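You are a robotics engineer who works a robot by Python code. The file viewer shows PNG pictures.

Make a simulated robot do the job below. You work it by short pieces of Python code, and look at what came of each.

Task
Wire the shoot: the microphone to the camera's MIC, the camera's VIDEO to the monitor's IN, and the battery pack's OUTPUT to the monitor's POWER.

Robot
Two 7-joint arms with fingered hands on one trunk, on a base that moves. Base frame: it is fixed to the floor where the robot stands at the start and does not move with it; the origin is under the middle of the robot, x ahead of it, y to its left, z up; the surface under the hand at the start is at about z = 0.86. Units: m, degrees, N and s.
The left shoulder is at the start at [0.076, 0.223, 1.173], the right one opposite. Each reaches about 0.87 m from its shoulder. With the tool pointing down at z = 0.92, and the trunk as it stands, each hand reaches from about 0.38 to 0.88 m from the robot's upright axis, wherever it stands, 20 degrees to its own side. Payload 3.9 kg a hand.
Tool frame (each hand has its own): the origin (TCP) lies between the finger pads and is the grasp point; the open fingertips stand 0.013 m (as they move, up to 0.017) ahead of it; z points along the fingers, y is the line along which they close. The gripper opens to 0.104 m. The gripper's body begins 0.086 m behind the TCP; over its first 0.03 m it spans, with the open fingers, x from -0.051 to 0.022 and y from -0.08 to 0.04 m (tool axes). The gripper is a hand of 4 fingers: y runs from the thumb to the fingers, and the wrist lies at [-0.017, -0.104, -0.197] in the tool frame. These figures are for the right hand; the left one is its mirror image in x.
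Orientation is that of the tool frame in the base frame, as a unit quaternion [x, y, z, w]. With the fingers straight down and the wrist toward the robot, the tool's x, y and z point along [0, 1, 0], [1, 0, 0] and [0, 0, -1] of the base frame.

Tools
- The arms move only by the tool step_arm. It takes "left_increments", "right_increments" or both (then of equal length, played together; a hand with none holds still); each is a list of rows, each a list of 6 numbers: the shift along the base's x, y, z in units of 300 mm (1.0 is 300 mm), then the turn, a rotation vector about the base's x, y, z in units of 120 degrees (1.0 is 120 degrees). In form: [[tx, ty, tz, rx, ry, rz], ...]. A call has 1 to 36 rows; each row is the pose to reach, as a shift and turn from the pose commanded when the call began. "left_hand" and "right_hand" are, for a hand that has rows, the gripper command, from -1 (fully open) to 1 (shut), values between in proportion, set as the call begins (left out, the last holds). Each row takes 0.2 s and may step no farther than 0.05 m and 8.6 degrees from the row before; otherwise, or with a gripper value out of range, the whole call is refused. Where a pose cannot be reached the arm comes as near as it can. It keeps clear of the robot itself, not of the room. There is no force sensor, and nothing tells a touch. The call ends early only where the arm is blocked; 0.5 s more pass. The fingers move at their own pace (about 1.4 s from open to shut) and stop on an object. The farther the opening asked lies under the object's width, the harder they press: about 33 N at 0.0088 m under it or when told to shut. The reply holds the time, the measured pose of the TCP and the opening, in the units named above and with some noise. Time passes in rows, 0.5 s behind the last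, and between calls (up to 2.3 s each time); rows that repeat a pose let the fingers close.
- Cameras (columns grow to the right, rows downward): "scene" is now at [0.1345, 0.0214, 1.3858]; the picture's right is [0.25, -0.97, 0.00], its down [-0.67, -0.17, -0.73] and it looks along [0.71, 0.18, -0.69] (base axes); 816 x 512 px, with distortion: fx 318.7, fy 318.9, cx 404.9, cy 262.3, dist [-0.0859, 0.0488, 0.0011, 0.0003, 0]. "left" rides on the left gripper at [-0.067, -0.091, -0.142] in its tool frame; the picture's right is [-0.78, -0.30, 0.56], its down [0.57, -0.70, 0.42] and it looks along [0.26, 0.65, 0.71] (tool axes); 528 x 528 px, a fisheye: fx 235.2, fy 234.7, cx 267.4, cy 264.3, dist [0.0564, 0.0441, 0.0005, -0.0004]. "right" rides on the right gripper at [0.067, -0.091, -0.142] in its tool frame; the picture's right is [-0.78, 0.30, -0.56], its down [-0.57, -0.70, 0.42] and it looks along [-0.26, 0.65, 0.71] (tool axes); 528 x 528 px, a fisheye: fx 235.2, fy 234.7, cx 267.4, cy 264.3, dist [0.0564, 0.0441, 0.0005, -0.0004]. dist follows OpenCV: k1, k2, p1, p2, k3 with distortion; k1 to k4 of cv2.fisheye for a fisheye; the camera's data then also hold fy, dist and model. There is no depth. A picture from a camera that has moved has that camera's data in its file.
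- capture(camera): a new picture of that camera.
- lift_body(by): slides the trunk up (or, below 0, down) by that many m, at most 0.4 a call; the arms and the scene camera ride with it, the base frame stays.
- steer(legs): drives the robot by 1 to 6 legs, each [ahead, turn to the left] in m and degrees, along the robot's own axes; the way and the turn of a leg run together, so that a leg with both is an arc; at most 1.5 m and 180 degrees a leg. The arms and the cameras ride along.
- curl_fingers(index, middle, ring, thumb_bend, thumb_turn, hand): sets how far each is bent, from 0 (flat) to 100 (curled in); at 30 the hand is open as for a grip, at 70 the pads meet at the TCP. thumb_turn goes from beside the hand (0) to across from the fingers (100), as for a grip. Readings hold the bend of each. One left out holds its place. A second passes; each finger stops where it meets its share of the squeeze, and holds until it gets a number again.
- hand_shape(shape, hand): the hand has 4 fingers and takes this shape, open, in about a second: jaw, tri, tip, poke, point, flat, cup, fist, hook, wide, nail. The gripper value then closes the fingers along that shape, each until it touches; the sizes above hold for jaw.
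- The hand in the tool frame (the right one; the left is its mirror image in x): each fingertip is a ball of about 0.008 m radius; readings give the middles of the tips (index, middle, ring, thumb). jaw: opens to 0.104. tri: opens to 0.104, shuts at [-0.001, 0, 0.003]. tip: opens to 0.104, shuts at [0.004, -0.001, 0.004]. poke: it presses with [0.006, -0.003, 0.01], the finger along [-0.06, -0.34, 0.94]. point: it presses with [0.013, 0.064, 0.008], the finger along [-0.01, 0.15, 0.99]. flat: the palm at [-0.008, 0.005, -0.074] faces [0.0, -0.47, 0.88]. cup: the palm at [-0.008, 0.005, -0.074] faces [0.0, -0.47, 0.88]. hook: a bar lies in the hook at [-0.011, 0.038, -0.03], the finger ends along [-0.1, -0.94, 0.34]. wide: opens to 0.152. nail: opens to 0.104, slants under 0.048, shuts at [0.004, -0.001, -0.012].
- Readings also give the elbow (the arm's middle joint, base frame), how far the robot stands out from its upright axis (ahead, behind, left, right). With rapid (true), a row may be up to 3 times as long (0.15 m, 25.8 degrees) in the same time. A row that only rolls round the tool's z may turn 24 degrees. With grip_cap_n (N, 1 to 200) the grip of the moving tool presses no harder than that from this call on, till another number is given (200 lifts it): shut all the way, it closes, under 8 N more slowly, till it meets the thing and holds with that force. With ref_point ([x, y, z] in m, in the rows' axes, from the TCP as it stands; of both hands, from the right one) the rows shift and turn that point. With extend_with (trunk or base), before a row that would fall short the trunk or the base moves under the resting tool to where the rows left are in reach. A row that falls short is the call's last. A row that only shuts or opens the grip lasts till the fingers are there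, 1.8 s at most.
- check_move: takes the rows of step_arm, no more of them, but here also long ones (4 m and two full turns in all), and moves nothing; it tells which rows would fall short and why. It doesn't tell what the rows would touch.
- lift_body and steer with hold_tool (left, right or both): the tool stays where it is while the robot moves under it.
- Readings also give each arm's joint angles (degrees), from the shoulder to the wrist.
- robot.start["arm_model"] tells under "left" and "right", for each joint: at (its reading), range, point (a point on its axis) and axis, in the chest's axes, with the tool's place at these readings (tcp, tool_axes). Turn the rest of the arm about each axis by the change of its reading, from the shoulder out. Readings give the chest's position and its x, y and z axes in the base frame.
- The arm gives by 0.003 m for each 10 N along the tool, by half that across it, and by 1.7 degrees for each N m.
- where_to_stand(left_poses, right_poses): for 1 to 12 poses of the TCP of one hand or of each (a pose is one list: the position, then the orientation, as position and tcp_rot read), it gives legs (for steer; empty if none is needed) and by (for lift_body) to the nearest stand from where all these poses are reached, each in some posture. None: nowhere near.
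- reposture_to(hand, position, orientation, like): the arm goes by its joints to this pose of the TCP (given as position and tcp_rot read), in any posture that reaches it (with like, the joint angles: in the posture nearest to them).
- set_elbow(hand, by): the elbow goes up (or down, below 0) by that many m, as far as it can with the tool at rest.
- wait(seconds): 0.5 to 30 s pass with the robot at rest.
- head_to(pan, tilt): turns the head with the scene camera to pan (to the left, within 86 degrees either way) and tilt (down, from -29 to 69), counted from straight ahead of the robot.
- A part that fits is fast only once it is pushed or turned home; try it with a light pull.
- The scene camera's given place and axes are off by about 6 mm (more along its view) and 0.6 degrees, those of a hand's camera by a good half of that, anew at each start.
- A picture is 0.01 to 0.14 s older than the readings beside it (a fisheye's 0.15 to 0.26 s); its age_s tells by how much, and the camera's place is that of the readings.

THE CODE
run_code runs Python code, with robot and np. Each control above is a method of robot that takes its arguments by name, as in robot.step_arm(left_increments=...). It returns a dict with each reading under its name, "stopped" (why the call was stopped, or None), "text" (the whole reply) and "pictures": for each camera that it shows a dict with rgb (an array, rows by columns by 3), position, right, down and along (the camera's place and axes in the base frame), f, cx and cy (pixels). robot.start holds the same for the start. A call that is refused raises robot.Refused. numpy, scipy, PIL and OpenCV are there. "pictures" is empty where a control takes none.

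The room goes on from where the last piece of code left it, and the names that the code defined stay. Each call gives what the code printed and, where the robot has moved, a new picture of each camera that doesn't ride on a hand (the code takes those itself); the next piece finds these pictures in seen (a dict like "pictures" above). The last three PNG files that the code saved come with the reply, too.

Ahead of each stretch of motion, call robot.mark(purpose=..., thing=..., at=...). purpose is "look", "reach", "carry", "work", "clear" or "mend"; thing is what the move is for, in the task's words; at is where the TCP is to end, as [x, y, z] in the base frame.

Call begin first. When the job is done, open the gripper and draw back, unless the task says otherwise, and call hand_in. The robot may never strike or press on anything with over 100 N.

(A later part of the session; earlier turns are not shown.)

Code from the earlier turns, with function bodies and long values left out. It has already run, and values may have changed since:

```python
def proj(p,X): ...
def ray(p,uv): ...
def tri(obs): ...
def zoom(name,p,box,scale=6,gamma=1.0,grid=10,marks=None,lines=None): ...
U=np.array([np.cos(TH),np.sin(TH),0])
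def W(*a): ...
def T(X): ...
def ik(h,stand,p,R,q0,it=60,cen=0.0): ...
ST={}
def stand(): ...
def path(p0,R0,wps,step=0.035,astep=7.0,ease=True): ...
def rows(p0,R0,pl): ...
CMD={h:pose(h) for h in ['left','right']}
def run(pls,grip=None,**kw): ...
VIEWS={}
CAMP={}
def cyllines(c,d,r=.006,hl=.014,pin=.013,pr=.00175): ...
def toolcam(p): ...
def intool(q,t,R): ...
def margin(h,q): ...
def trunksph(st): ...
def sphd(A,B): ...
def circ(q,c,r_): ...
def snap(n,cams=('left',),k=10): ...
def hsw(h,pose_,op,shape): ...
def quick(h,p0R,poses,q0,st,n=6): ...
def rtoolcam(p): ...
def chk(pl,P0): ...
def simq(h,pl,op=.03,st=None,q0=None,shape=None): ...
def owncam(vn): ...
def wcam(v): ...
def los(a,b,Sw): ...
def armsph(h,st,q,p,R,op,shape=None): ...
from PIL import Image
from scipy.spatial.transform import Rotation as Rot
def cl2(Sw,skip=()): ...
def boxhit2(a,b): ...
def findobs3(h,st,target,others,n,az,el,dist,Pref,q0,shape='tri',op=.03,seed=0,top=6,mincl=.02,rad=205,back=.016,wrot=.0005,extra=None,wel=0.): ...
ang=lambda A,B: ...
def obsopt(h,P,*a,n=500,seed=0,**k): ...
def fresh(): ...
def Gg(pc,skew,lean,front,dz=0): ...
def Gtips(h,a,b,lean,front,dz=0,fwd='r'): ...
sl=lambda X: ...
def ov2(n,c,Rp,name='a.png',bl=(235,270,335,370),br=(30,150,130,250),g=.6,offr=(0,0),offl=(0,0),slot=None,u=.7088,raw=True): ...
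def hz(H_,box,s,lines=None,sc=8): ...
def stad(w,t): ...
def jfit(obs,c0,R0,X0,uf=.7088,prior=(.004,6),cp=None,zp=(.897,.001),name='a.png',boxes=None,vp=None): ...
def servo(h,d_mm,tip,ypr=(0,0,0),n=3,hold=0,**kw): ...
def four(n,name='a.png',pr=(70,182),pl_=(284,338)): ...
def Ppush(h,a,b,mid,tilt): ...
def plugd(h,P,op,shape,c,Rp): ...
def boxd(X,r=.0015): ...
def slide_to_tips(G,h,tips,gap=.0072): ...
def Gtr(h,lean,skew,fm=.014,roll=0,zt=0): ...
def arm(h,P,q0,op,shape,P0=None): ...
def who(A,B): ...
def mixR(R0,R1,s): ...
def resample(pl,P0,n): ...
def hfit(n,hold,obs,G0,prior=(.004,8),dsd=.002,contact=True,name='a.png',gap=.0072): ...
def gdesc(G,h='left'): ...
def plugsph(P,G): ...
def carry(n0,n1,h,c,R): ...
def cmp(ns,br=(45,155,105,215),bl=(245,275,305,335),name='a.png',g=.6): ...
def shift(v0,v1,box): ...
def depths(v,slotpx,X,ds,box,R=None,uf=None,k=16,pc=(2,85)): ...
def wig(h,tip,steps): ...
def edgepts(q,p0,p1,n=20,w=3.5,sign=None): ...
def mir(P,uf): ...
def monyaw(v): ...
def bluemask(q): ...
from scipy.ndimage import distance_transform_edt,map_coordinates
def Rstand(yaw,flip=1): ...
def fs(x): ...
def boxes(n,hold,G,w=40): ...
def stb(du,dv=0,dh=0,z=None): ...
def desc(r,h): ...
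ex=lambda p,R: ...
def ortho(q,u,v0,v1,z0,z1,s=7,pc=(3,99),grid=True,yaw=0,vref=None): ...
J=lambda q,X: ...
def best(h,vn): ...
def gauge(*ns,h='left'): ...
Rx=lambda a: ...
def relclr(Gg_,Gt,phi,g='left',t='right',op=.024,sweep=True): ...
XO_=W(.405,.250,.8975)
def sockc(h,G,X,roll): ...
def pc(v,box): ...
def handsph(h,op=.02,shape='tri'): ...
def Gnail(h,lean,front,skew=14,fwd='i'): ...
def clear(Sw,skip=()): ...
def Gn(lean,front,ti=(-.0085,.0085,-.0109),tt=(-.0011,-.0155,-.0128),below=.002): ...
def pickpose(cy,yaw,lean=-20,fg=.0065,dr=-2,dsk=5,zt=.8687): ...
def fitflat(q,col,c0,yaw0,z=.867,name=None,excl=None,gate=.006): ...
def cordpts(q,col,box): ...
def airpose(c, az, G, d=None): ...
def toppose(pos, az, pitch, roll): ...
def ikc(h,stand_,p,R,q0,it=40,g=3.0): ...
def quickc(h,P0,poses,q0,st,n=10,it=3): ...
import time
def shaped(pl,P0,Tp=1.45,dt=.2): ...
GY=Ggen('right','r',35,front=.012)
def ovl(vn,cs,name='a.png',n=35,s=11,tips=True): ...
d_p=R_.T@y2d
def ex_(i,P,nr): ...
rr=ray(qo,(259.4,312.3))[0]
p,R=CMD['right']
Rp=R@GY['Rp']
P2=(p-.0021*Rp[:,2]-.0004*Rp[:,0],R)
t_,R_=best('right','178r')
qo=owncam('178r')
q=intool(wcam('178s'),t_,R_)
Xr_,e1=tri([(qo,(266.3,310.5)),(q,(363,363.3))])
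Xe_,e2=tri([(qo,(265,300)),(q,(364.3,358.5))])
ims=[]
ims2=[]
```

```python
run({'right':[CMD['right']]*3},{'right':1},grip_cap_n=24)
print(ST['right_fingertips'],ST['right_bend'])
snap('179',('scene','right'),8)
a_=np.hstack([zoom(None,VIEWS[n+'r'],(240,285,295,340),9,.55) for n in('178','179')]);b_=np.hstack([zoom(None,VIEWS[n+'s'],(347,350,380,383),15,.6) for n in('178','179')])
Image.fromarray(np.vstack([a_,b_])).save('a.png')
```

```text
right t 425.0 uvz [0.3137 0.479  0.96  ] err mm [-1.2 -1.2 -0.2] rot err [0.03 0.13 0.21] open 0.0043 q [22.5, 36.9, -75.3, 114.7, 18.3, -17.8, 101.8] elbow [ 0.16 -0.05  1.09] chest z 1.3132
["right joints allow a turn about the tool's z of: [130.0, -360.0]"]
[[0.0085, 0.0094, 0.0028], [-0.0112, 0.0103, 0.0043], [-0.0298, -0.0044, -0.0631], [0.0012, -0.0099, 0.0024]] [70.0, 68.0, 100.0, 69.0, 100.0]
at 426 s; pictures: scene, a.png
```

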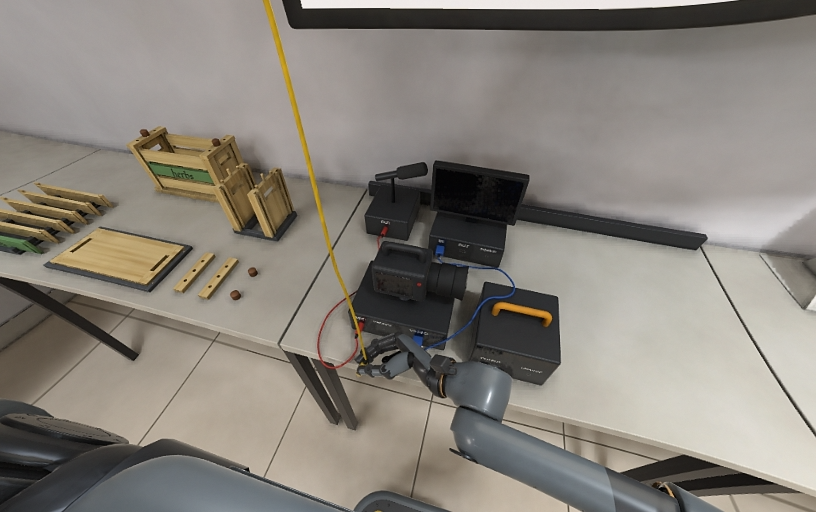

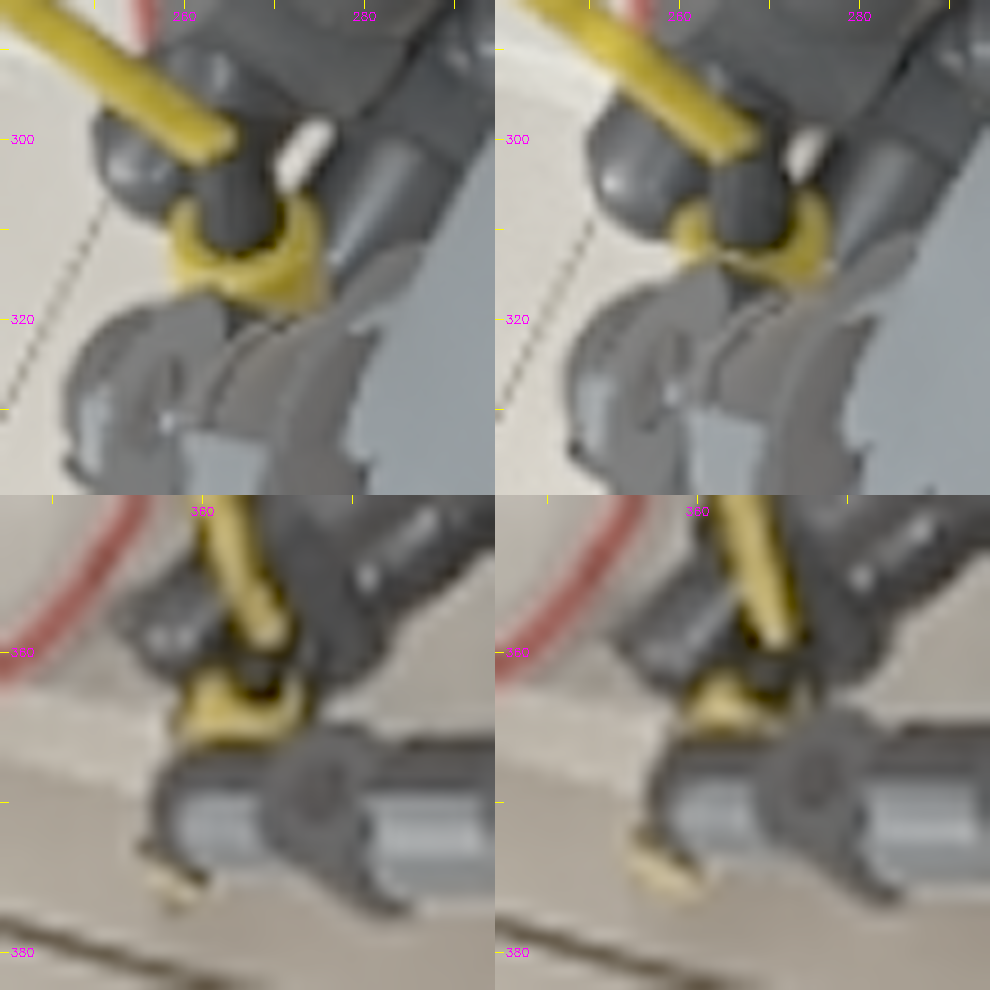

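```python
def mkG(c,d,up0=None):
    d=np.array(d,float);d/=np.linalg.norm(d);up=np.array([0,0,-1.]) if up0 is None else np.array(up0,float);up=up-d*(up@d);up/=np.linalg.norm(up)
    return dict(c=np.array(c,float),Rp=np.stack([d,np.cross(up,d),up],1),tip=.023,hl=.0135,nose=.0095)
G2=mkG([-.0087,-.0004,.0087],[-.72,-.21,.66]);st=stand();qr0=np.array(ST['right_joint angles']);ql0=np.array(ST['left_joint angles'])
for roll in(0,-10,-20,-30,-40):
    P,cl=sockc('right',G2,XO_,roll);q,em,mm=quick('right',CMD['right'],[P],qr0,st,16);C=P[0]+P[1]@CAMP['right'];As=armsph('right',st,q,*P,.008,'trik');dv=T(C-XO_);D=np.linalg.norm(dv)
    print(roll,cl,'q',q.round(),'em %.4f mm %.0f'%(em,mm),'cam az %.0f el %.0f'%(np.degrees(np.arctan2(dv[1],-dv[0])),np.degrees(np.arcsin(dv[2]/D))),'z',T(P[1][:,2]).round(2),{k:round(v[0],3) for k,v in cl2(As).items() if v[0]<.03},'trunk %.3f'%sphd(As[:-4],trunksph(st)),'tipLOS %.1f'%(1e3*los(C,XO_+.0095*U,hsw('right',P,.004,'trik')[:-2])))
```

```text
0 (10, 'bat', 10) q [  64.   65. -118.  122.  -27.  -24.   33.] em 0.0000 mm 21 cam az -36 el 24 z [ 0.66  0.   -0.75] {'bat': np.float64(0.01), 'table': np.float64(0.02)} trunk 0.175 tipLOS -4.8
-10 (10, 'bat', 10) q [ 38.  70. -92. 117. -43. -10.  38.] em 0.0001 mm 24 cam az -39 el 18 z [ 0.66  0.13 -0.74] {'bat': np.float64(0.01), 'table': np.float64(0.022)} trunk 0.180 tipLOS -4.8
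-20 (10, 'bat', 10) q [  8.  63. -60. 112. -46.   7.  29.] em 0.0000 mm 26 cam az -41 el 11 z [ 0.66  0.26 -0.71] {'bat': np.float64(0.01), 'table': np.float64(0.023)} trunk 0.182 tipLOS -4.8
-30 (10, 'bat', 10) q [ -6.  53. -46. 107. -42.  21.  20.] em 0.0000 mm 28 cam az -42 el 5 z [ 0.66  0.38 -0.65] {'bat': np.float64(0.01), 'table': np.float64(0.021)} trunk 0.184 tipLOS -4.8
-40 (10, 'bat', 10) q [-12.  45. -39. 101. -39.  33.  14.] em 0.0000 mm 28 cam az -42 el -2 z [ 0.66  0.48 -0.58] {'bat': np.float64(0.01), 'table': np.float64(0.019)} trunk 0.162 tipLOS -4.8
at 426 s; pictures: none, as the robot has not moved
```

```python
ROLL=-32
POr=sockc('right',G2,XO_-.0115*U,ROLL)[0];qO=quick('right',CMD['right'],[POr],qr0,st,16)[0];print(qO.round())
oth=armsph('right',st,qO,*POr,.006,'trik');PB=CMD['left']
out=findobs3('left',st,XO_,oth,900,(40,62),(5,55),(.13,.25),PB,ql0,shape='nail',op=.008,top=12,mincl=.025,back=.004,extra=lambda p,R:T(p)[0]<.37)
```

```text
[-10.  51. -43. 107. -42.  23.  18.]
7 {'own': 3633, 'extra': 3991, 'others': 1191, 'table': 1445, 'ik': 377, 'cam': 40, 'bat': 107, 'cambody': 6, 'arm': 1, 'lens': 2}
tcp [0.341 0.216 1.026] z [ 0.33 -0.68 -0.66] x [ 0.56 -0.42  0.71] q [  76.   55.  -91.  124.  152.  -15. -131.] D 0.225 az 61 el 42 [429. 388.] rot 109
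tcp [0.301 0.322 0.889] z [ 0.57 -0.01 -0.82] x [-0.28 -0.94 -0.19] q [  76.   27. -107.  123.   65.  -77.  -79.] D 0.222 az 48 el 50 [310. 457.] rot 177
tcp [0.324 0.324 0.882] z [ 0.6  -0.19 -0.78] x [-0.28 -0.96  0.01] q [  67.   38. -105.  127.   51.  -69.  -84.] D 0.225 az 61 el 42 [288. 435.] rot 175
tcp [0.272 0.288 0.94 ] z [ 0.18 -0.15 -0.97] x [ 0.2  -0.96  0.19] q [ 74.  43. -93. 126.  96. -55. -81.] D 0.247 az 60 el 47 [303. 462.] rot 135
tcp [0.297 0.315 0.881] z [ 0.66  0.1  -0.74] x [ 0.08 -1.   -0.06] q [  86.   23. -118.  124.   57.  -61.  -45.] D 0.240 az 41 el 40 [269. 447.] rot 163
tcp [0.319 0.36  0.87 ] z [ 0.72 -0.06 -0.69] x [-0.22 -0.96 -0.15] q [  64.   36. -110.  127.   39.  -79.  -75.] D 0.243 az 55 el 37 [262. 466.] rot 180
tcp [0.326 0.355 0.873] z [ 0.83  0.11 -0.54] x [ 0.02 -0.99 -0.17] q [  21.   28.  -83.  117.    3. -101.  -92.] D 0.249 az 44 el 34 [233. 442.] rot 177
at 426 s; pictures: none, as the robot has not moved
```

```python
def PZX(p,z,x):
    z=W(*z);z/=np.linalg.norm(z);x=W(*x);x-=z*(x@z);x/=np.linalg.norm(x);return W(*p),np.stack([x,np.cross(z,x),z],1)
seeds=[PZX((.237,.321,.9),(-.82,-.57,-.07),(-.27,.49,-.83)),PZX((.244,.324,.884),(-.78,-.17,-.6),(.55,.27,-.79)),PZX((.28,.284,.948),(-.14,-.77,-.63),(.76,-.49,.43)),PZX((.341,.216,1.026),(.33,-.68,-.66),(.56,-.42,.71)),PZX((.27,.30,1.05),(-.3,-.9,.3),(0,-.3,-.9))]
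OB=[]
for s_ in seeds:
    t0=time.time();OB.append(obsopt('left',s_,XO_,oth,PB,ql0,'nail',.008,(42,58),(10,50),mincl=.03,wrot=.0005,back=.004,rad=215,n=500))
```

```text
tcp [0.228 0.323 0.904] z [-0.93 -0.34 -0.16] x [-0.1   0.64 -0.76] (np.float64(0.21015110898696857), np.float64(62.945617243746135), np.float64(41.28540850789167), array([183.,  75.]), np.float64(0.033), np.float64(0.037), array([ 43.,  52., -81., 108., 122., -50.,  24.]), 76, np.float64(0.2451))
tcp [0.235 0.345 0.879] z [-0.78  0.09 -0.62] x [ 0.61  0.36 -0.71] (np.float64(0.23491750691634913), np.float64(51.22209363873333), np.float64(38.96329075181537), array([ 76., 175.]), np.float64(0.031), np.float64(0.032), array([ 50.,  49., -85., 111., 105., -54.,  -1.]), 68, np.float64(0.1881))
tcp [0.272 0.274 0.951] z [-0.17 -0.74 -0.65] x [ 0.86 -0.44  0.27] (np.float64(0.24783251592507388), np.float64(59.189927977990855), np.float64(14.968792526116664), array([224., 459.]), np.float64(0.041), np.float64(0.03), array([  41.,   53.,  -72.,  107.,  154.,  -50., -123.]), 79, np.float64(0.2056))
tcp [0.358 0.2   1.034] z [ 0.33 -0.62 -0.71] x [ 0.68 -0.37  0.63] (np.float64(0.22494446916799488), np.float64(57.64931648968728), np.float64(48.6150182508041), array([440., 391.]), np.float64(0.065), np.float64(0.041), array([  81.,   52.,  -93.,  122.,  153.,  -10., -120.]), 101, np.float64(0.1922))
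tcp [0.214 0.305 0.955] z [-0.94 -0.33 -0.04] x [-0.01  0.14 -0.99] (np.float64(0.24410235783967854), np.float64(63.85111723143595), np.float64(35.8654372675562), array([ 80., 158.]), np.float64(0.032), np.float64(0.032), array([ 42.,  49., -79., 100., 152., -58., -20.]), 65, np.float64(0.2496))
at 426 s; pictures: none, as the robot has not moved
```

```python
def obs2(h,P,target,others,q0,shape,op,az,el,mincl=.025,rad=212,Pref=None,wrot=.0004,vis=.003,full=False):
    p,R=P;C=p+R@CAMP[h];d=C-target;D=np.linalg.norm(d);dt=T(d)/D;a=np.degrees(np.arctan2(dt[1],-dt[0]));e=np.degrees(np.arcsin(dt[2]))
    tc=(toolcam if h=='left' else rtoolcam)(VIEWS['29'+h[0]]);tt=R.T@(target-p);uv=proj(tc,tt)[0];own=handsph(h,op,shape)[:-2];own=own[own[:,2]>-.16]
    q,em,pts=ikc(h,st,p,R,q0,4);As=armsph(h,st,q,p,R,op,shape);ce=min(v[0] for v in cl2(As).values());co=sphd(As,others);tg=target-.002*U
    off=np.degrees(np.arccos(-dt[0]))
    pen=dict(az=max(0,az[0]-off,off-az[1])*.01,el=max(0,el[0]-e,e-el[1])*.01,rad=max(0,np.hypot(*(uv-[267,264]))-rad)*.005,own=10*max(0,.014-los(tc['position']+.03*(tt-tc['position'])/D,tt,own)),ce=10*max(0,mincl-ce),co=10*max(0,mincl-co),ik=100*em,mm=.01*max(0,18-margin(h,q)),los=20*max(0,vis-los(C,tg,others)),box=boxhit2(C,tg),trunk=10*max(0,.04-sphd(As[:-4],trunksph(st))))
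    s=D+sum(pen.values())+(0 if Pref is None else wrot*ang(R,Pref[1]))
    if full: print('tcp',T(p).round(3),'z',T(R[:,2]).round(2),'x',T(R[:,0]).round(2),'D %.3f az %.0f el %.0f off %.0f'%(D,a,e,off),uv.round(),'q',q.round(),'ce %.3f co %.3f'%(ce,co),'rot',None if Pref is None else round(ang(R,Pref[1])),{k:round(float(v),3) for k,v in pen.items() if v>1e-2})
    return s,q
def opt2(h,P,target,others,q0,*a,n=700,seed=0,**k):
    rs=np.random.RandomState(seed);b,q=obs2(h,P,target,others,q0,*a,**k)
    for i in range(n):
        s=[1.5,.7,.3][i*3//n];P2=(P[0]+rs.randn(3)*.008*s,Rot.from_rotvec(rs.randn(3)*.06*s).as_matrix()@P[1]);e,q2=obs2(h,P2,target,others,q,*a,**k)
        if e<b: b,P,q=e,P2,q2
    obs2(h,P,target,others,q,*a,full=True,**k);return P,q
OB2=[]
for P in OB:
    q=quick('left',PB,[P],ql0,st,8)[0];OB2.append(opt2('left',P,XO_,oth,q,'nail',.008,(45,64),(8,55),mincl=.028,Pref=PB))
```

```text
tcp [0.228 0.276 0.858] z [-0.81 -0.47 -0.36] x [-0.04  0.64 -0.77] D 0.191 az 43 el 36 off 53 [170.  77.] q [ 47.  49. -94. 112. 104. -24.  35.] ce 0.028 co 0.030 rot 63 {}
tcp [0.236 0.343 0.879] z [-0.78  0.12 -0.62] x [ 0.61  0.4  -0.69] D 0.230 az 49 el 41 off 60 [ 76. 173.] q [ 50.  48. -85. 112. 102. -55.   3.] ce 0.029 co 0.028 rot 70 {}
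tcp [0.305 0.28  0.96 ] z [-0.14 -0.8  -0.59] x [ 0.92 -0.33  0.23] D 0.245 az 63 el 14 off 64 [250. 431.] q [  13.   39.  -39.  106.  129.  -65. -104.] ce 0.029 co 0.029 rot 73 {}
tcp [0.414 0.205 1.02 ] z [ 0.67 -0.72 -0.16] x [0.42 0.19 0.89] D 0.129 az 61 el 21 off 63 [474. 308.] q [ 43.  48. -88. 113.  52.  29. -69.] ce 0.029 co 0.029 rot 111 {}
tcp [0.241 0.243 0.876] z [-0.6  -0.79 -0.14] x [-0.7   0.6  -0.38] D 0.148 az 49 el 47 off 63 [310.  59.] q [ 33.  48. -82. 117.  75. -34. 100.] ce 0.028 co 0.034 rot 96 {}
at 426 s; pictures: none, as the robot has not moved
```

```python
def chain(pts,r=.003,n=4):
    P=np.array([W(*x) for x in pts]);out=[np.r_[a+(b-a)*s,r] for a,b in zip(P,P[1:]) for s in np.arange(n)/n]+[np.r_[P[-1],r]];return np.array(out)
qs=wcam('173s');qr=wcam('173r');ql=wcam('166l');q6=wcam('166s');qr5=wcam('165r')
# blue cord: rays in the right picture against blue pixels in the scene picture
def along(qa,uv,qb,col,lo=.1,hi=.6):
    r=ray(qa,uv)[0];P=qa['position']+np.outer(np.arange(lo,hi,.001),r);px=proj(qb,P);I=np.stack([map_coordinates(qb['rgbf'][...,c],[px[:,1],px[:,0]],order=1) for c in range(3)],-1)
    s={'blue':I[:,2]-I[:,0],'red':I[:,0]-I[:,1],'yellow':I[:,1]-I[:,2]}[col];j=s.argmax();return T(P[j]).round(3),s[j].round()
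for uv in[(418,238),(430,228),(438,210),(450,192),(470,186),(485,164),(505,168),(455,178),(420,186),(395,185)]: print(uv,along(qr,uv,q6,'blue'))
for uv in[(150,211),(158,203),(159,190),(152,172),(140,160),(128,152)]: print(uv,along(qr5,uv,q6,'blue',.1,.3))
```

```text
(418, 238) (array([0.454, 0.31 , 0.944]), np.float32(48.0))
(430, 228) (array([0.469, 0.301, 0.947]), np.float32(64.0))
(438, 210) (array([0.477, 0.295, 0.963]), np.float32(52.0))
(450, 192) (array([0.498, 0.286, 0.973]), np.float32(62.0))
(470, 186) (array([0.522, 0.267, 0.969]), np.float32(59.0))
(485, 164) (array([0.499, 0.257, 1.003]), np.float32(60.0))
(505, 168) (array([0.512, 0.238, 0.995]), np.float32(60.0))
(455, 178) (array([0.494, 0.282, 0.99 ]), np.float32(61.0))
(420, 186) (array([0.425, 0.305, 1.015]), np.float32(63.0))
(395, 185) (array([0.759, 0.409, 0.841]), np.float32(93.0))
(150, 211) (array([0.386, 0.402, 0.894]), np.float32(64.0))
(158, 203) (array([0.389, 0.403, 0.882]), np.float32(52.0))
(159, 190) (array([0.4  , 0.403, 0.873]), np.float32(60.0))
(152, 172) (array([0.417, 0.398, 0.872]), np.float32(78.0))
(140, 160) (array([0.433, 0.401, 0.875]), np.float32(105.0))
(128, 152) (array([0.425, 0.348, 0.914]), np.float32(63.0))
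at 426 s; pictures: none, as the robot has not moved
```

```python
BLUE=chain([(.395,.402,.898),(.383,.40,.894),(.39,.385,.893),(.408,.365,.90),(.425,.348,.914),(.454,.312,.944),(.477,.295,.963),(.498,.286,.973),(.522,.267,.972),(.56,.25,.965),(.61,.27,.93),(.63,.31,.895),(.65,.37,.87),(.67,.405,.89)])
RED=chain([(.425,.523,.898),(.39,.52,.896),(.35,.52,.89),(.325,.545,.878),(.335,.59,.866),(.39,.614,.872)])
YC=chain([(.36,.25,.897),(.335,.25,.893),(.31,.25,.875),(.295,.25,.84),(.29,.25,.78)])
oth2=np.vstack([oth,BLUE,RED,YC])
OB3=[]
for j in(0,1,2,4):
    P,q=OB2[j]
    for sd in(1,2): OB3.append(opt2('left',P,XO_,oth2,q,'nail',.008,(45,62),(8,55),mincl=.025,Pref=PB,seed=sd,n=600))
```

```text
tcp [0.236 0.29  0.874] z [-0.82 -0.45 -0.35] x [-0.25  0.84 -0.48] D 0.172 az 43 el 50 off 62 [227.  58.] q [ 49.  50. -92. 117.  86. -40.  73.] ce 0.025 co 0.026 rot 82 {}
tcp [0.234 0.289 0.844] z [-0.71 -0.61 -0.37] x [-0.28  0.71 -0.64] D 0.187 az 44 el 34 off 53 [262.  52.] q [ 34.  53. -88. 117.  71. -27.  72.] ce 0.025 co 0.027 rot 71 {}
tcp [0.234 0.337 0.878] z [-0.81  0.06 -0.58] x [ 0.54  0.48 -0.7 ] D 0.226 az 48 el 41 off 60 [ 85. 156.] q [ 50.  49. -85. 112. 102. -53.   9.] ce 0.026 co 0.026 rot 68 {}
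tcp [0.241 0.345 0.877] z [-0.78  0.14 -0.61] x [ 0.61  0.4  -0.68] D 0.226 az 50 el 41 off 61 [ 78. 171.] q [ 51.  47. -85. 110. 103. -56.   3.] ce 0.025 co 0.026 rot 71 {}
tcp [0.376 0.245 1.018] z [ 0.27 -0.91 -0.31] x [0.91 0.14 0.38] D 0.192 az 56 el 18 off 58 [379. 443.] q [  -1.   22.  -24.  108.  124.  -58. -115.] ce 0.025 co 0.028 rot 74 {}
tcp [0.313 0.268 0.996] z [ 0.02 -0.96 -0.28] x [ 0.93 -0.09  0.36] D 0.224 az 56 el 8 off 57 [298. 472.] q [  -1.   24.  -24.  102.  130.  -76. -116.] ce 0.030 co 0.026 rot 76 {}
tcp [0.231 0.23  0.92 ] z [-0.43 -0.87  0.23] x [-0.85  0.31 -0.43] D 0.174 az 55 el 34 off 62 [318.  58.] q [ 22.  49. -73. 117. 109. -25.  71.] ce 0.055 co 0.026 rot 103 {}
tcp [0.248 0.274 0.86 ] z [-0.56 -0.67 -0.5 ] x [-0.7   0.7  -0.15] D 0.149 az 33 el 54 off 61 [353.  73.] q [ 27.  44. -76. 123.  49. -64. 122.] ce 0.026 co 0.028 rot 101 {}
at 426 s; pictures: none, as the robot has not moved
```

```python
POb=OB3[1][0];PRpre=sockc('right',G2,XO_-(.0095+.026)*U,ROLL)[0]
p0,R0=CMD['left'];pr,Rr=CMD['right']
plL=path(p0,R0,[(W(.245,.46,1.30),mixR(R0,POb[1],.3)),(W(.215,.39,1.02),mixR(R0,POb[1],.75)),(W(.215,.325,.88),mixR(R0,POb[1],.97)),POb],step=.034)
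n=len(plL)
plR=path(pr,Rr,[(W(.305,.38,.955),mixR(Rr,PRpre[1],.42)),(W(.32,.28,.92),mixR(Rr,PRpre[1],.88)),PRpre],step=.03,astep=6.5)
plR=[CMD['right']]*1+plR;print(n,len(plR));plR+=[plR[-1]]*(n-len(plR))
print(chk(plL,CMD['left']),chk(plR,CMD['right']))
SL,qL=simq('left',plL,op=.008,shape='nail');SR,qR=simq('right',plR,op=.006,shape='trik')
print('arm-arm',[round(sphd(a,b),3) for a,b in zip(SL,SR)]);print('dist',[round(float(np.linalg.norm(a[0]-b[0])),2) for a,b in zip(plL,plR)])
print('cords',min(sphd(s,np.vstack([BLUE,RED])) for s in SL),min(sphd(s,np.vstack([BLUE,RED])) for s in SR),'trunk',min(sphd(s[:-4],trunksph(st)) for s in SL))
r=robot.check_move(left_increments=rows(*CMD['left'],plL),right_increments=rows(*CMD['right'],plR));print(r['text'])
```

```text
24 24
(np.float64(0.033), np.float64(3.7)) (np.float64(0.018), np.float64(6.1))
left 24 rows err 0.1883 margin 1 q [-65. 146.  37. 143. 138.  -4.  41.] elbow [0.21 0.72 1.45] {}
right 24 rows err 0.0001 margin 19 q [-16.  50. -40. 109. -47.  25.  19.] elbow [-0.02 -0.11  1.12] {'table': (0.021, 23, 5)}
arm-arm [np.float64(0.36), np.float64(0.359), np.float64(0.36), np.float64(0.337), np.float64(0.312), np.float64(0.289), np.float64(0.269), np.float64(0.249), np.float64(0.231), np.float64(0.203), np.float64(0.175), np.float64(0.15), np.float64(0.124), np.float64(0.099), np.float64(0.078), np.float64(0.062), np.float64(0.051), np.float64(0.04), np.float64(0.038), np.float64(0.045), np.float64(0.052), np.float64(0.052), np.float64(0.05), np.float64(0.049)]
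dist [0.56, 0.53, 0.5, 0.46, 0.43, 0.4, 0.37, 0.34, 0.32, 0.29, 0.26, 0.23, 0.21, 0.19, 0.17, 0.15, 0.14, 0.13, 0.12, 0.12, 0.13, 0.13, 0.13, 0.13]
cords 0.06546641822255869 0.04359403720446003 trunk 0.09669560644809355
left hand would fall short: row 6, 7, 8, 9, 10, 11, 12, 13, 14, 15, 16, 17, 18, 19, 20, 21, 22, 23, 24 (row 6: joint 4, 5 at its end (1 is at the shoulder); short by 0.012 m and 1.0 degrees; the last pose is in reach with the trunk moved by -0.1 m; with extend_with the robot looks for a place from which the rows are in reach)
left fingertips at the last pose, as now bent (base frame): [[0.31, 0.218, 0.849], [0.34, 0.256, 0.86], [0.344, 0.274, 0.851], [0.299, 0.235, 0.858]]
right fingertips at the last pose, as now bent (base frame): [[0.391, 0.166, 0.893], [0.405, 0.162, 0.906], [0.367, 0.129, 0.957], [0.395, 0.147, 0.892]]
at 426 s; pictures: scene
```

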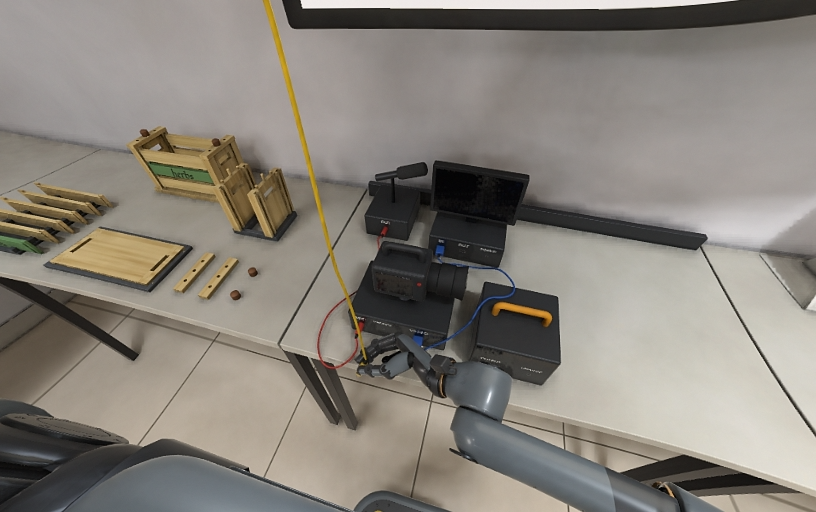

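```python
res=[]
for u1 in(.28,.31,.34):
  for v1 in(.40,.46):
    for s1 in(.5,.75,.95):
      pl=path(p0,R0,[(W(u1-.01,(v1+.49)/2,1.40),mixR(R0,POb[1],s1*.6)),(W(u1,v1,1.22),mixR(R0,POb[1],s1)),(W(.24,.37,1.0),mixR(R0,POb[1],(1+s1)/2)),(W(.22,.32,.88),POb[1]),POb],step=.034)
      q=ql0.copy();em=0;mm=99;cm=9
      for P in pl:
        q,e,pts=ik('left',st,*P,q);em=max(em,e);mm=min(mm,margin('left',q));cm=min(cm,min(v[0] for v in cl2(armsph('left',st,q,*P,.008,'nail')).values()))
      res.append((mm,em,cm,u1,v1,s1,q.round(),pl))
res.sort(key=lambda r:-r[0])
for r_ in res[:10]: print('mm %.0f em %.4f cl %.3f'%r_[:3],r_[3:7])
```

```text
mm 1 em 0.1883 cl 0.025 (0.28, 0.4, 0.5, array([-65., 146.,  37., 143., 138.,  -4.,  41.]))
mm 1 em 0.1883 cl 0.025 (0.28, 0.4, 0.75, array([-65., 146.,  37., 143., 138.,  -4.,  41.]))
mm 1 em 0.1883 cl 0.025 (0.28, 0.4, 0.95, array([-65., 146.,  37., 143., 138.,  -4.,  41.]))
mm 1 em 0.1883 cl 0.025 (0.28, 0.46, 0.5, array([-65., 146.,  37., 143., 138.,  -4.,  41.]))
mm 1 em 0.1883 cl 0.025 (0.28, 0.46, 0.75, array([-65., 146.,  37., 143., 138.,  -4.,  41.]))
mm 1 em 0.1883 cl 0.025 (0.28, 0.46, 0.95, array([-65., 146.,  37., 143., 138.,  -4.,  41.]))
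mm 1 em 0.1883 cl 0.025 (0.31, 0.4, 0.5, array([-65., 146.,  37., 143., 138.,  -4.,  41.]))
mm 1 em 0.1883 cl 0.025 (0.31, 0.4, 0.75, array([-65., 146.,  37., 143., 138.,  -4.,  41.]))
mm 1 em 0.0031 cl 0.025 (0.31, 0.4, 0.95, array([-24., -14., -19., 109.,  27., -95.,  22.]))
mm 1 em 0.1883 cl 0.025 (0.31, 0.46, 0.5, array([-65., 146.,  37., 143., 138.,  -4.,  41.]))
at 426 s; pictures: none, as the robot has not moved
```

```python
def trace(h,pl,q0,c=0,every=2):
    q=np.array(q0,float);mm=99
    for i,P in enumerate(pl):
        q,e,pts=(ikc(h,st,*P,q,c) if c else ik(h,st,*P,q));mm=min(mm,margin(h,q))
        if i%every==0 or i==len(pl)-1: print(i,T(P[0]).round(2),q.round(),'e %.3f'%e,'elb',T(pts[3]).round(2),'wr',T(pts[5]).round(2))
    return q
pl=path(p0,R0,[(W(.31,.46,1.40),mixR(R0,POb[1],.45)),(W(.32,.43,1.22),mixR(R0,POb[1],.75)),(W(.24,.37,1.0),mixR(R0,POb[1],.9)),(W(.22,.32,.88),POb[1]),POb],step=.034)
trace('left',pl,ql0);print();trace('left',pl,ql0,4)
print(robot.check_move(left_increments=rows(*CMD['left'],pl))['text'])
```

```text
0 [0.28 0.49 1.52] [  5.  81.  59. 128. 150. -62.  39.] e 0.000 elb [0.07 0.83 1.3 ] wr [0.25 0.7  1.57]
2 [0.3  0.47 1.47] [ -1.  84.  55. 130. 150. -65.  43.] e 0.000 elb [0.06 0.83 1.31] wr [0.28 0.68 1.54]
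4 [0.31 0.46 1.41] [ -5.  88.  50. 132. 150. -66.  45.] e 0.000 elb [0.05 0.83 1.32] wr [0.3  0.66 1.5 ]
6 [0.31 0.45 1.34] [-13.  92.  47. 135. 149. -62.  44.] e 0.000 elb [0.05 0.83 1.34] wr [0.32 0.65 1.45]
8 [0.32 0.44 1.28] [-18.  98.  40. 137. 149. -57.  40.] e 0.000 elb [0.05 0.83 1.37] wr [0.34 0.63 1.39]
10 [0.32 0.43 1.21] [ 11. 107.  -1. 138. 151. -49.  35.] e 0.000 elb [0.08 0.82 1.4 ] wr [0.35 0.61 1.34]
12 [0.31 0.42 1.15] [ 29. 102. -30. 143. 138. -44.  40.] e 0.000 elb [0.1  0.82 1.38] wr [0.35 0.6  1.28]
14 [0.28 0.4  1.1 ] [  -6.   11.   -1.  143.   71. -114.   53.] e 0.010 elb [0.04 0.6  1.03] wr [0.34 0.58 1.22]
16 [0.25 0.38 1.04] [ -17.    3.   -9.  143.   55. -114.   43.] e 0.002 elb [-0.02  0.55  1.03] wr [0.3  0.56 1.17]
18 [0.23 0.36 0.98] [ -25.   -5.  -15.  137.   42. -112.   32.] e 0.000 elb [-0.05  0.51  1.04] wr [0.29 0.54 1.11]
20 [0.22 0.34 0.92] [ -29.  -10.  -18.  128.   33. -107.   25.] e 0.000 elb [-0.07  0.48  1.05] wr [0.28 0.51 1.05]
22 [0.22 0.31 0.86] [ -27.  -14.  -19.  115.   27. -100.   21.] e 0.000 elb [-0.06  0.46  1.05] wr [0.29 0.48 1.  ]
24 [0.23 0.29 0.84] [-25. -15. -19. 109.  26. -96.  21.] e 0.000 elb [-0.04  0.46  1.05] wr [0.3  0.46 0.98]

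0 [0.28 0.49 1.52] [ 10.  78.  55. 129. 146. -64.  42.] e 0.000 elb [0.08 0.83 1.28] wr [0.25 0.7  1.57]
2 [0.3  0.47 1.47] [ 11.  77.  47. 132. 142. -69.  49.] e 0.000 elb [0.09 0.83 1.27] wr [0.28 0.68 1.54]
4 [0.31 0.46 1.41] [ 10.  77.  39. 134. 140. -72.  54.] e 0.000 elb [0.09 0.83 1.27] wr [0.3  0.66 1.5 ]
6 [0.31 0.45 1.34] [  3.  79.  34. 138. 138. -70.  53.] e 0.000 elb [0.08 0.83 1.28] wr [0.32 0.65 1.45]
8 [0.32 0.44 1.28] [ -1.  84.  26. 139. 136. -65.  51.] e 0.000 elb [0.07 0.83 1.3 ] wr [0.34 0.63 1.39]
10 [0.32 0.43 1.21] [  3.  89.   9. 140. 133. -59.  49.] e 0.000 elb [0.08 0.83 1.32] wr [0.35 0.61 1.34]
12 [0.31 0.42 1.15] [  8.  92.  -8. 143. 127. -51.  48.] e 0.000 elb [0.09 0.83 1.32] wr [0.35 0.6  1.28]
14 [0.28 0.4  1.1 ] [  -6.   11.   -1.  143.   71. -114.   53.] e 0.010 elb [0.04 0.6  1.03] wr [0.34 0.58 1.22]
16 [0.25 0.38 1.04] [ -17.    3.   -9.  143.   55. -114.   43.] e 0.002 elb [-0.02  0.55  1.03] wr [0.3  0.56 1.17]
18 [0.23 0.36 0.98] [ -23.   11.  -17.  138.   53. -101.   41.] e 0.000 elb [-0.05  0.59  1.04] wr [0.29 0.54 1.11]
20 [0.22 0.34 0.92] [-22.  21. -26. 131.  53. -87.  43.] e 0.000 elb [-0.05  0.63  1.05] wr [0.28 0.51 1.05]
22 [0.22 0.31 0.86] [-15.  24. -35. 120.  54. -76.  46.] e 0.000 elb [-0.01  0.65  1.05] wr [0.29 0.48 1.  ]
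24 [0.23 0.29 0.84] [ -9.  26. -41. 114.  55. -70.  48.] e 0.000 elb [0.02 0.65 1.04] wr [0.3  0.46 0.98]
left hand would fall short: row 18, 19, 20, 21, 22, 23, 24, 25 (row 18: joint 1, 5 at its end (1 is at the shoulder); short by 0.034 m and 1.0 degrees; the last pose is in reach with the trunk moved by -0.1 m; with extend_with the robot looks for a place from which the rows are in reach)
left fingertips at the last pose, as now bent (base frame): [[0.31, 0.218, 0.849], [0.34, 0.256, 0.86], [0.344, 0.274, 0.851], [0.299, 0.235, 0.858]]
at 426 s; pictures: scene
```

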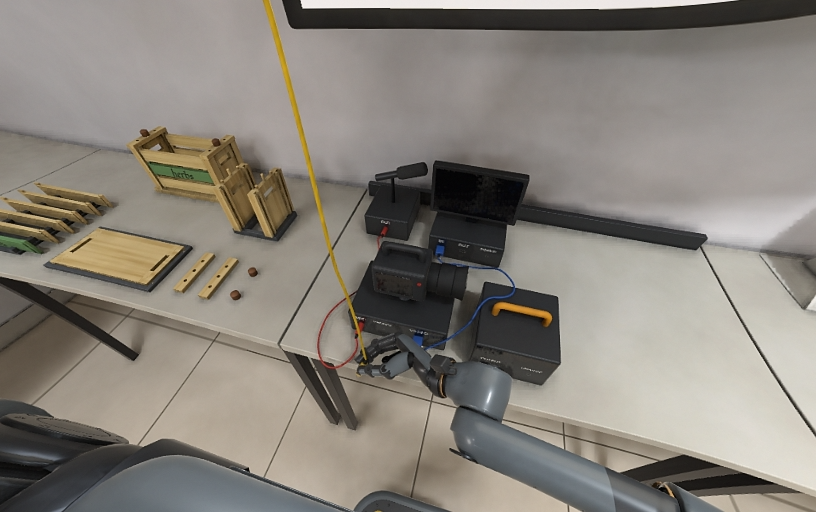

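```python
pl=path(p0,R0,[(W(.32,.46,1.41),mixR(R0,POb[1],.4)),(W(.365,.42,1.24),mixR(R0,POb[1],.7)),(W(.33,.385,1.08),mixR(R0,POb[1],.88)),(W(.245,.335,.925),POb[1]),POb],step=.035)
trace('left',pl,ql0);S_,q_=simq('left',pl,op=.008,shape='nail');print({k:round(min(cl2(s)[k][0] for s in S_),3) for k in('cabinet','cambody','camhandle','lens','cam')})
print(robot.check_move(left_increments=rows(*CMD['left'],pl))['text'])
```

```text
0 [0.28 0.49 1.52] [  4.  81.  58. 128. 150. -62.  39.] e 0.000 elb [0.07 0.83 1.29] wr [0.25 0.7  1.56]
2 [0.3  0.47 1.46] [ -1.  84.  54. 130. 150. -64.  42.] e 0.000 elb [0.06 0.83 1.31] wr [0.28 0.68 1.53]
4 [0.32 0.46 1.4 ] [ -5.  90.  46. 131. 150. -63.  42.] e 0.000 elb [0.06 0.83 1.33] wr [0.32 0.66 1.49]
6 [0.34 0.44 1.33] [ -3.  98.  32. 131. 150. -57.  38.] e 0.000 elb [0.07 0.83 1.37] wr [0.35 0.64 1.44]
8 [0.36 0.43 1.27] [ 32. 102. -14. 132. 149. -52.  37.] e 0.000 elb [0.1  0.82 1.39] wr [0.38 0.62 1.38]
10 [0.36 0.41 1.2 ] [ 48.  97. -40. 134. 140. -49.  41.] e 0.000 elb [0.13 0.82 1.37] wr [0.39 0.6  1.32]
12 [0.35 0.4  1.14] [ 53.  93. -57. 136. 131. -44.  44.] e 0.000 elb [0.15 0.81 1.36] wr [0.39 0.58 1.26]
14 [0.33 0.38 1.07] [ 55.  87. -69. 136. 121. -39.  49.] e 0.000 elb [0.17 0.81 1.34] wr [0.38 0.56 1.2 ]
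16 [0.3  0.37 1.02] [ 52.  81. -78. 137. 107. -33.  56.] e 0.000 elb [0.18 0.8  1.31] wr [0.35 0.54 1.15]
18 [0.26 0.35 0.96] [ 48.  74. -87. 135.  91. -28.  65.] e 0.000 elb [0.2  0.79 1.27] wr [0.32 0.52 1.09]
20 [0.24 0.32 0.9 ] [ 44.  64. -92. 128.  78. -25.  72.] e 0.000 elb [0.21 0.77 1.22] wr [0.31 0.49 1.03]
22 [0.23 0.29 0.85] [ 40.  55. -94. 119.  71. -23.  75.] e 0.000 elb [0.22 0.74 1.18] wr [0.3  0.46 0.98]
23 [0.23 0.29 0.84] [ 40.  53. -94. 117.  71. -23.  75.] e 0.000 elb [0.22 0.74 1.17] wr [0.3  0.46 0.98]
left 24 rows err 0.0001 margin 7 q [ 40.  53. -94. 117.  71. -23.  75.] elbow [0.22 0.74 1.17] {}
{'cabinet': np.float64(0.032), 'cambody': np.float64(0.062), 'camhandle': np.float64(0.083), 'lens': np.float64(0.082), 'cam': np.float64(0.086)}
left hand would fall short: row 21, 22, 23, 24 (row 21: the arm would meet the other arm; short by 0.008 m and 0.0 degrees; the last pose is in reach with the trunk moved by -0.1 m; with extend_with the robot looks for a place from which the rows are in reach)
left fingertips at the last pose, as now bent (base frame): [[0.31, 0.218, 0.849], [0.34, 0.256, 0.86], [0.344, 0.274, 0.851], [0.299, 0.235, 0.858]]
at 426 s; pictures: scene
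```

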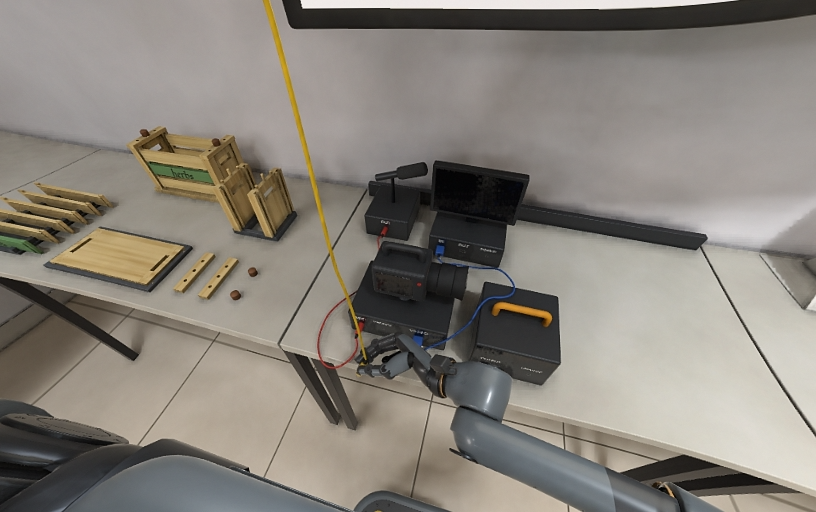

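```python
plL=path(p0,R0,[(W(.305,.465,1.41),mixR(R0,POb[1],.36)),(W(.36,.42,1.23),mixR(R0,POb[1],.72)),(W(.328,.385,1.08),mixR(R0,POb[1],.9)),(W(.245,.335,.925),POb[1]),POb],step=.033)
n=len(plL)
plR=path(pr,Rr,[(W(.305,.38,.955),mixR(Rr,PRpre[1],.42)),(W(.32,.28,.92),mixR(Rr,PRpre[1],.88)),PRpre],step=.03,astep=7)
plR=[CMD['right']]*1+plR;print(n,len(plR));plR+=[plR[-1]]*(n-len(plR))
print(chk(plL,CMD['left']),chk(plR,CMD['right']))
SL,qL=simq('left',plL,op=.008,shape='nail');SR,qR=simq('right',plR,op=.006,shape='trik');print({k:round(min(cl2(s)[k][0] for s in SL),3) for k in('cabinet','cambody','cam')})
print('arm-arm',[round(float(sphd(a,b)),3) for a,b in zip(SL,SR)]);print('dist',[round(float(np.linalg.norm(a[0]-b[0])),2) for a,b in zip(plL,plR)])
print('cords',min(sphd(s,np.vstack([BLUE,RED])) for s in SL),min(sphd(s,np.vstack([BLUE,RED])) for s in SR),'trunk',min(sphd(s[:-4],trunksph(st)) for s in SL))
r=robot.check_move(left_increments=rows(*CMD['left'],plL),right_increments=rows(*CMD['right'],plR));print(r['text'])
```

```text
26 22
(np.float64(0.031), np.float64(6.1)) (np.float64(0.02), np.float64(6.8))
left 26 rows err 0.0001 margin 7 q [ 38.  53. -92. 117.  71. -24.  74.] elbow [0.21 0.74 1.17] {}
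right 26 rows err 0.0001 margin 19 q [-16.  50. -40. 109. -47.  25.  19.] elbow [-0.02 -0.11  1.12] {'table': (0.021, 21, 5)}
{'cabinet': np.float64(0.04), 'cambody': np.float64(0.065), 'cam': np.float64(0.086)}
arm-arm [0.361, 0.362, 0.365, 0.346, 0.326, 0.31, 0.298, 0.275, 0.248, 0.224, 0.201, 0.177, 0.154, 0.132, 0.112, 0.095, 0.08, 0.064, 0.055, 0.054, 0.051, 0.047, 0.044, 0.049, 0.048, 0.049]
dist [0.56, 0.53, 0.5, 0.47, 0.44, 0.41, 0.39, 0.36, 0.34, 0.31, 0.28, 0.26, 0.23, 0.21, 0.18, 0.16, 0.15, 0.13, 0.13, 0.13, 0.13, 0.13, 0.13, 0.13, 0.13, 0.13]
cords 0.06225819211260317 0.04359403720446003 trunk 0.12023829705727326
every row is in reach
left fingertips at the last pose, as now bent (base frame): [[0.31, 0.218, 0.849], [0.34, 0.256, 0.86], [0.344, 0.274, 0.851], [0.299, 0.235, 0.858]]
right fingertips at the last pose, as now bent (base frame): [[0.391, 0.166, 0.893], [0.405, 0.162, 0.906], [0.367, 0.129, 0.957], [0.395, 0.147, 0.892]]
at 426 s; pictures: scene
```

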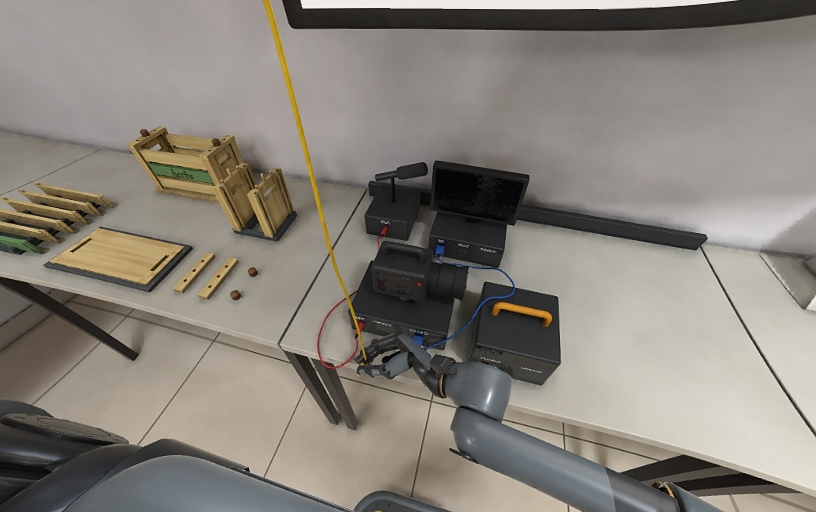

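```python
robot.mark(purpose='carry',thing="the power lead to the battery pack's OUTPUT",at=sockc('right',G2,XO_,ROLL)[0][0].round(4).tolist())
run({'left':plL,'right':plR})
print(ST['right_fingertips'],ST['left_fingertips'])
```

```text
left t 431.3 uvz [0.2311 0.2882 0.8422] err mm [-2.4 -0.4 -1.9] rot err [-0.11  0.11  0.12] open 0.0048 q [17.1, 48.4, -69.4, 116.8, 67.9, -41.2, 64.3] elbow [0.14 0.74 1.11] chest z 1.3131
right t 431.3 uvz [0.3444 0.2474 0.8957] err mm [ 0.5 -0.3 -1.5] rot err [ 0.16 -0.16 -0.12] open 0.0041 q [-14.8, 51.3, -41.5, 109.8, -44.1, 23.6, 16.7] elbow [-0.01 -0.12  1.12] chest z 1.3131
["left joints allow a turn about the tool's z of: [190.0, -140.0]", "right joints allow a turn about the tool's z of: [90.0, -250.0]"]
[[0.0071, 0.0077, 0.0026], [-0.0112, 0.0103, 0.0043], [-0.0298, -0.0044, -0.0631], [0.0006, -0.0096, 0.0025]] [[-0.0083, 0.0071, -0.011], [0.0108, -0.0036, -0.0563], [0.0296, -0.0034, -0.0646], [-0.0013, -0.0141, -0.0131]]
at 431 s; pictures: scene
```

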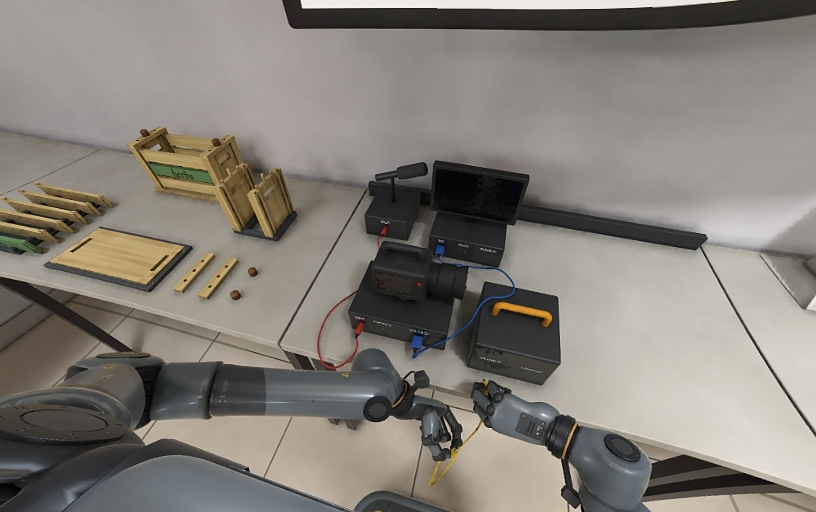

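```python
snap('180',('scene','left','right'),12)
zoom('a.png',VIEWS['180l'],(0,0,528,528),2,.7);zoom('b.png',VIEWS['180r'],(0,0,528,528),2,.7)
```

```text
at 431 s; pictures: a.png, b.png
```

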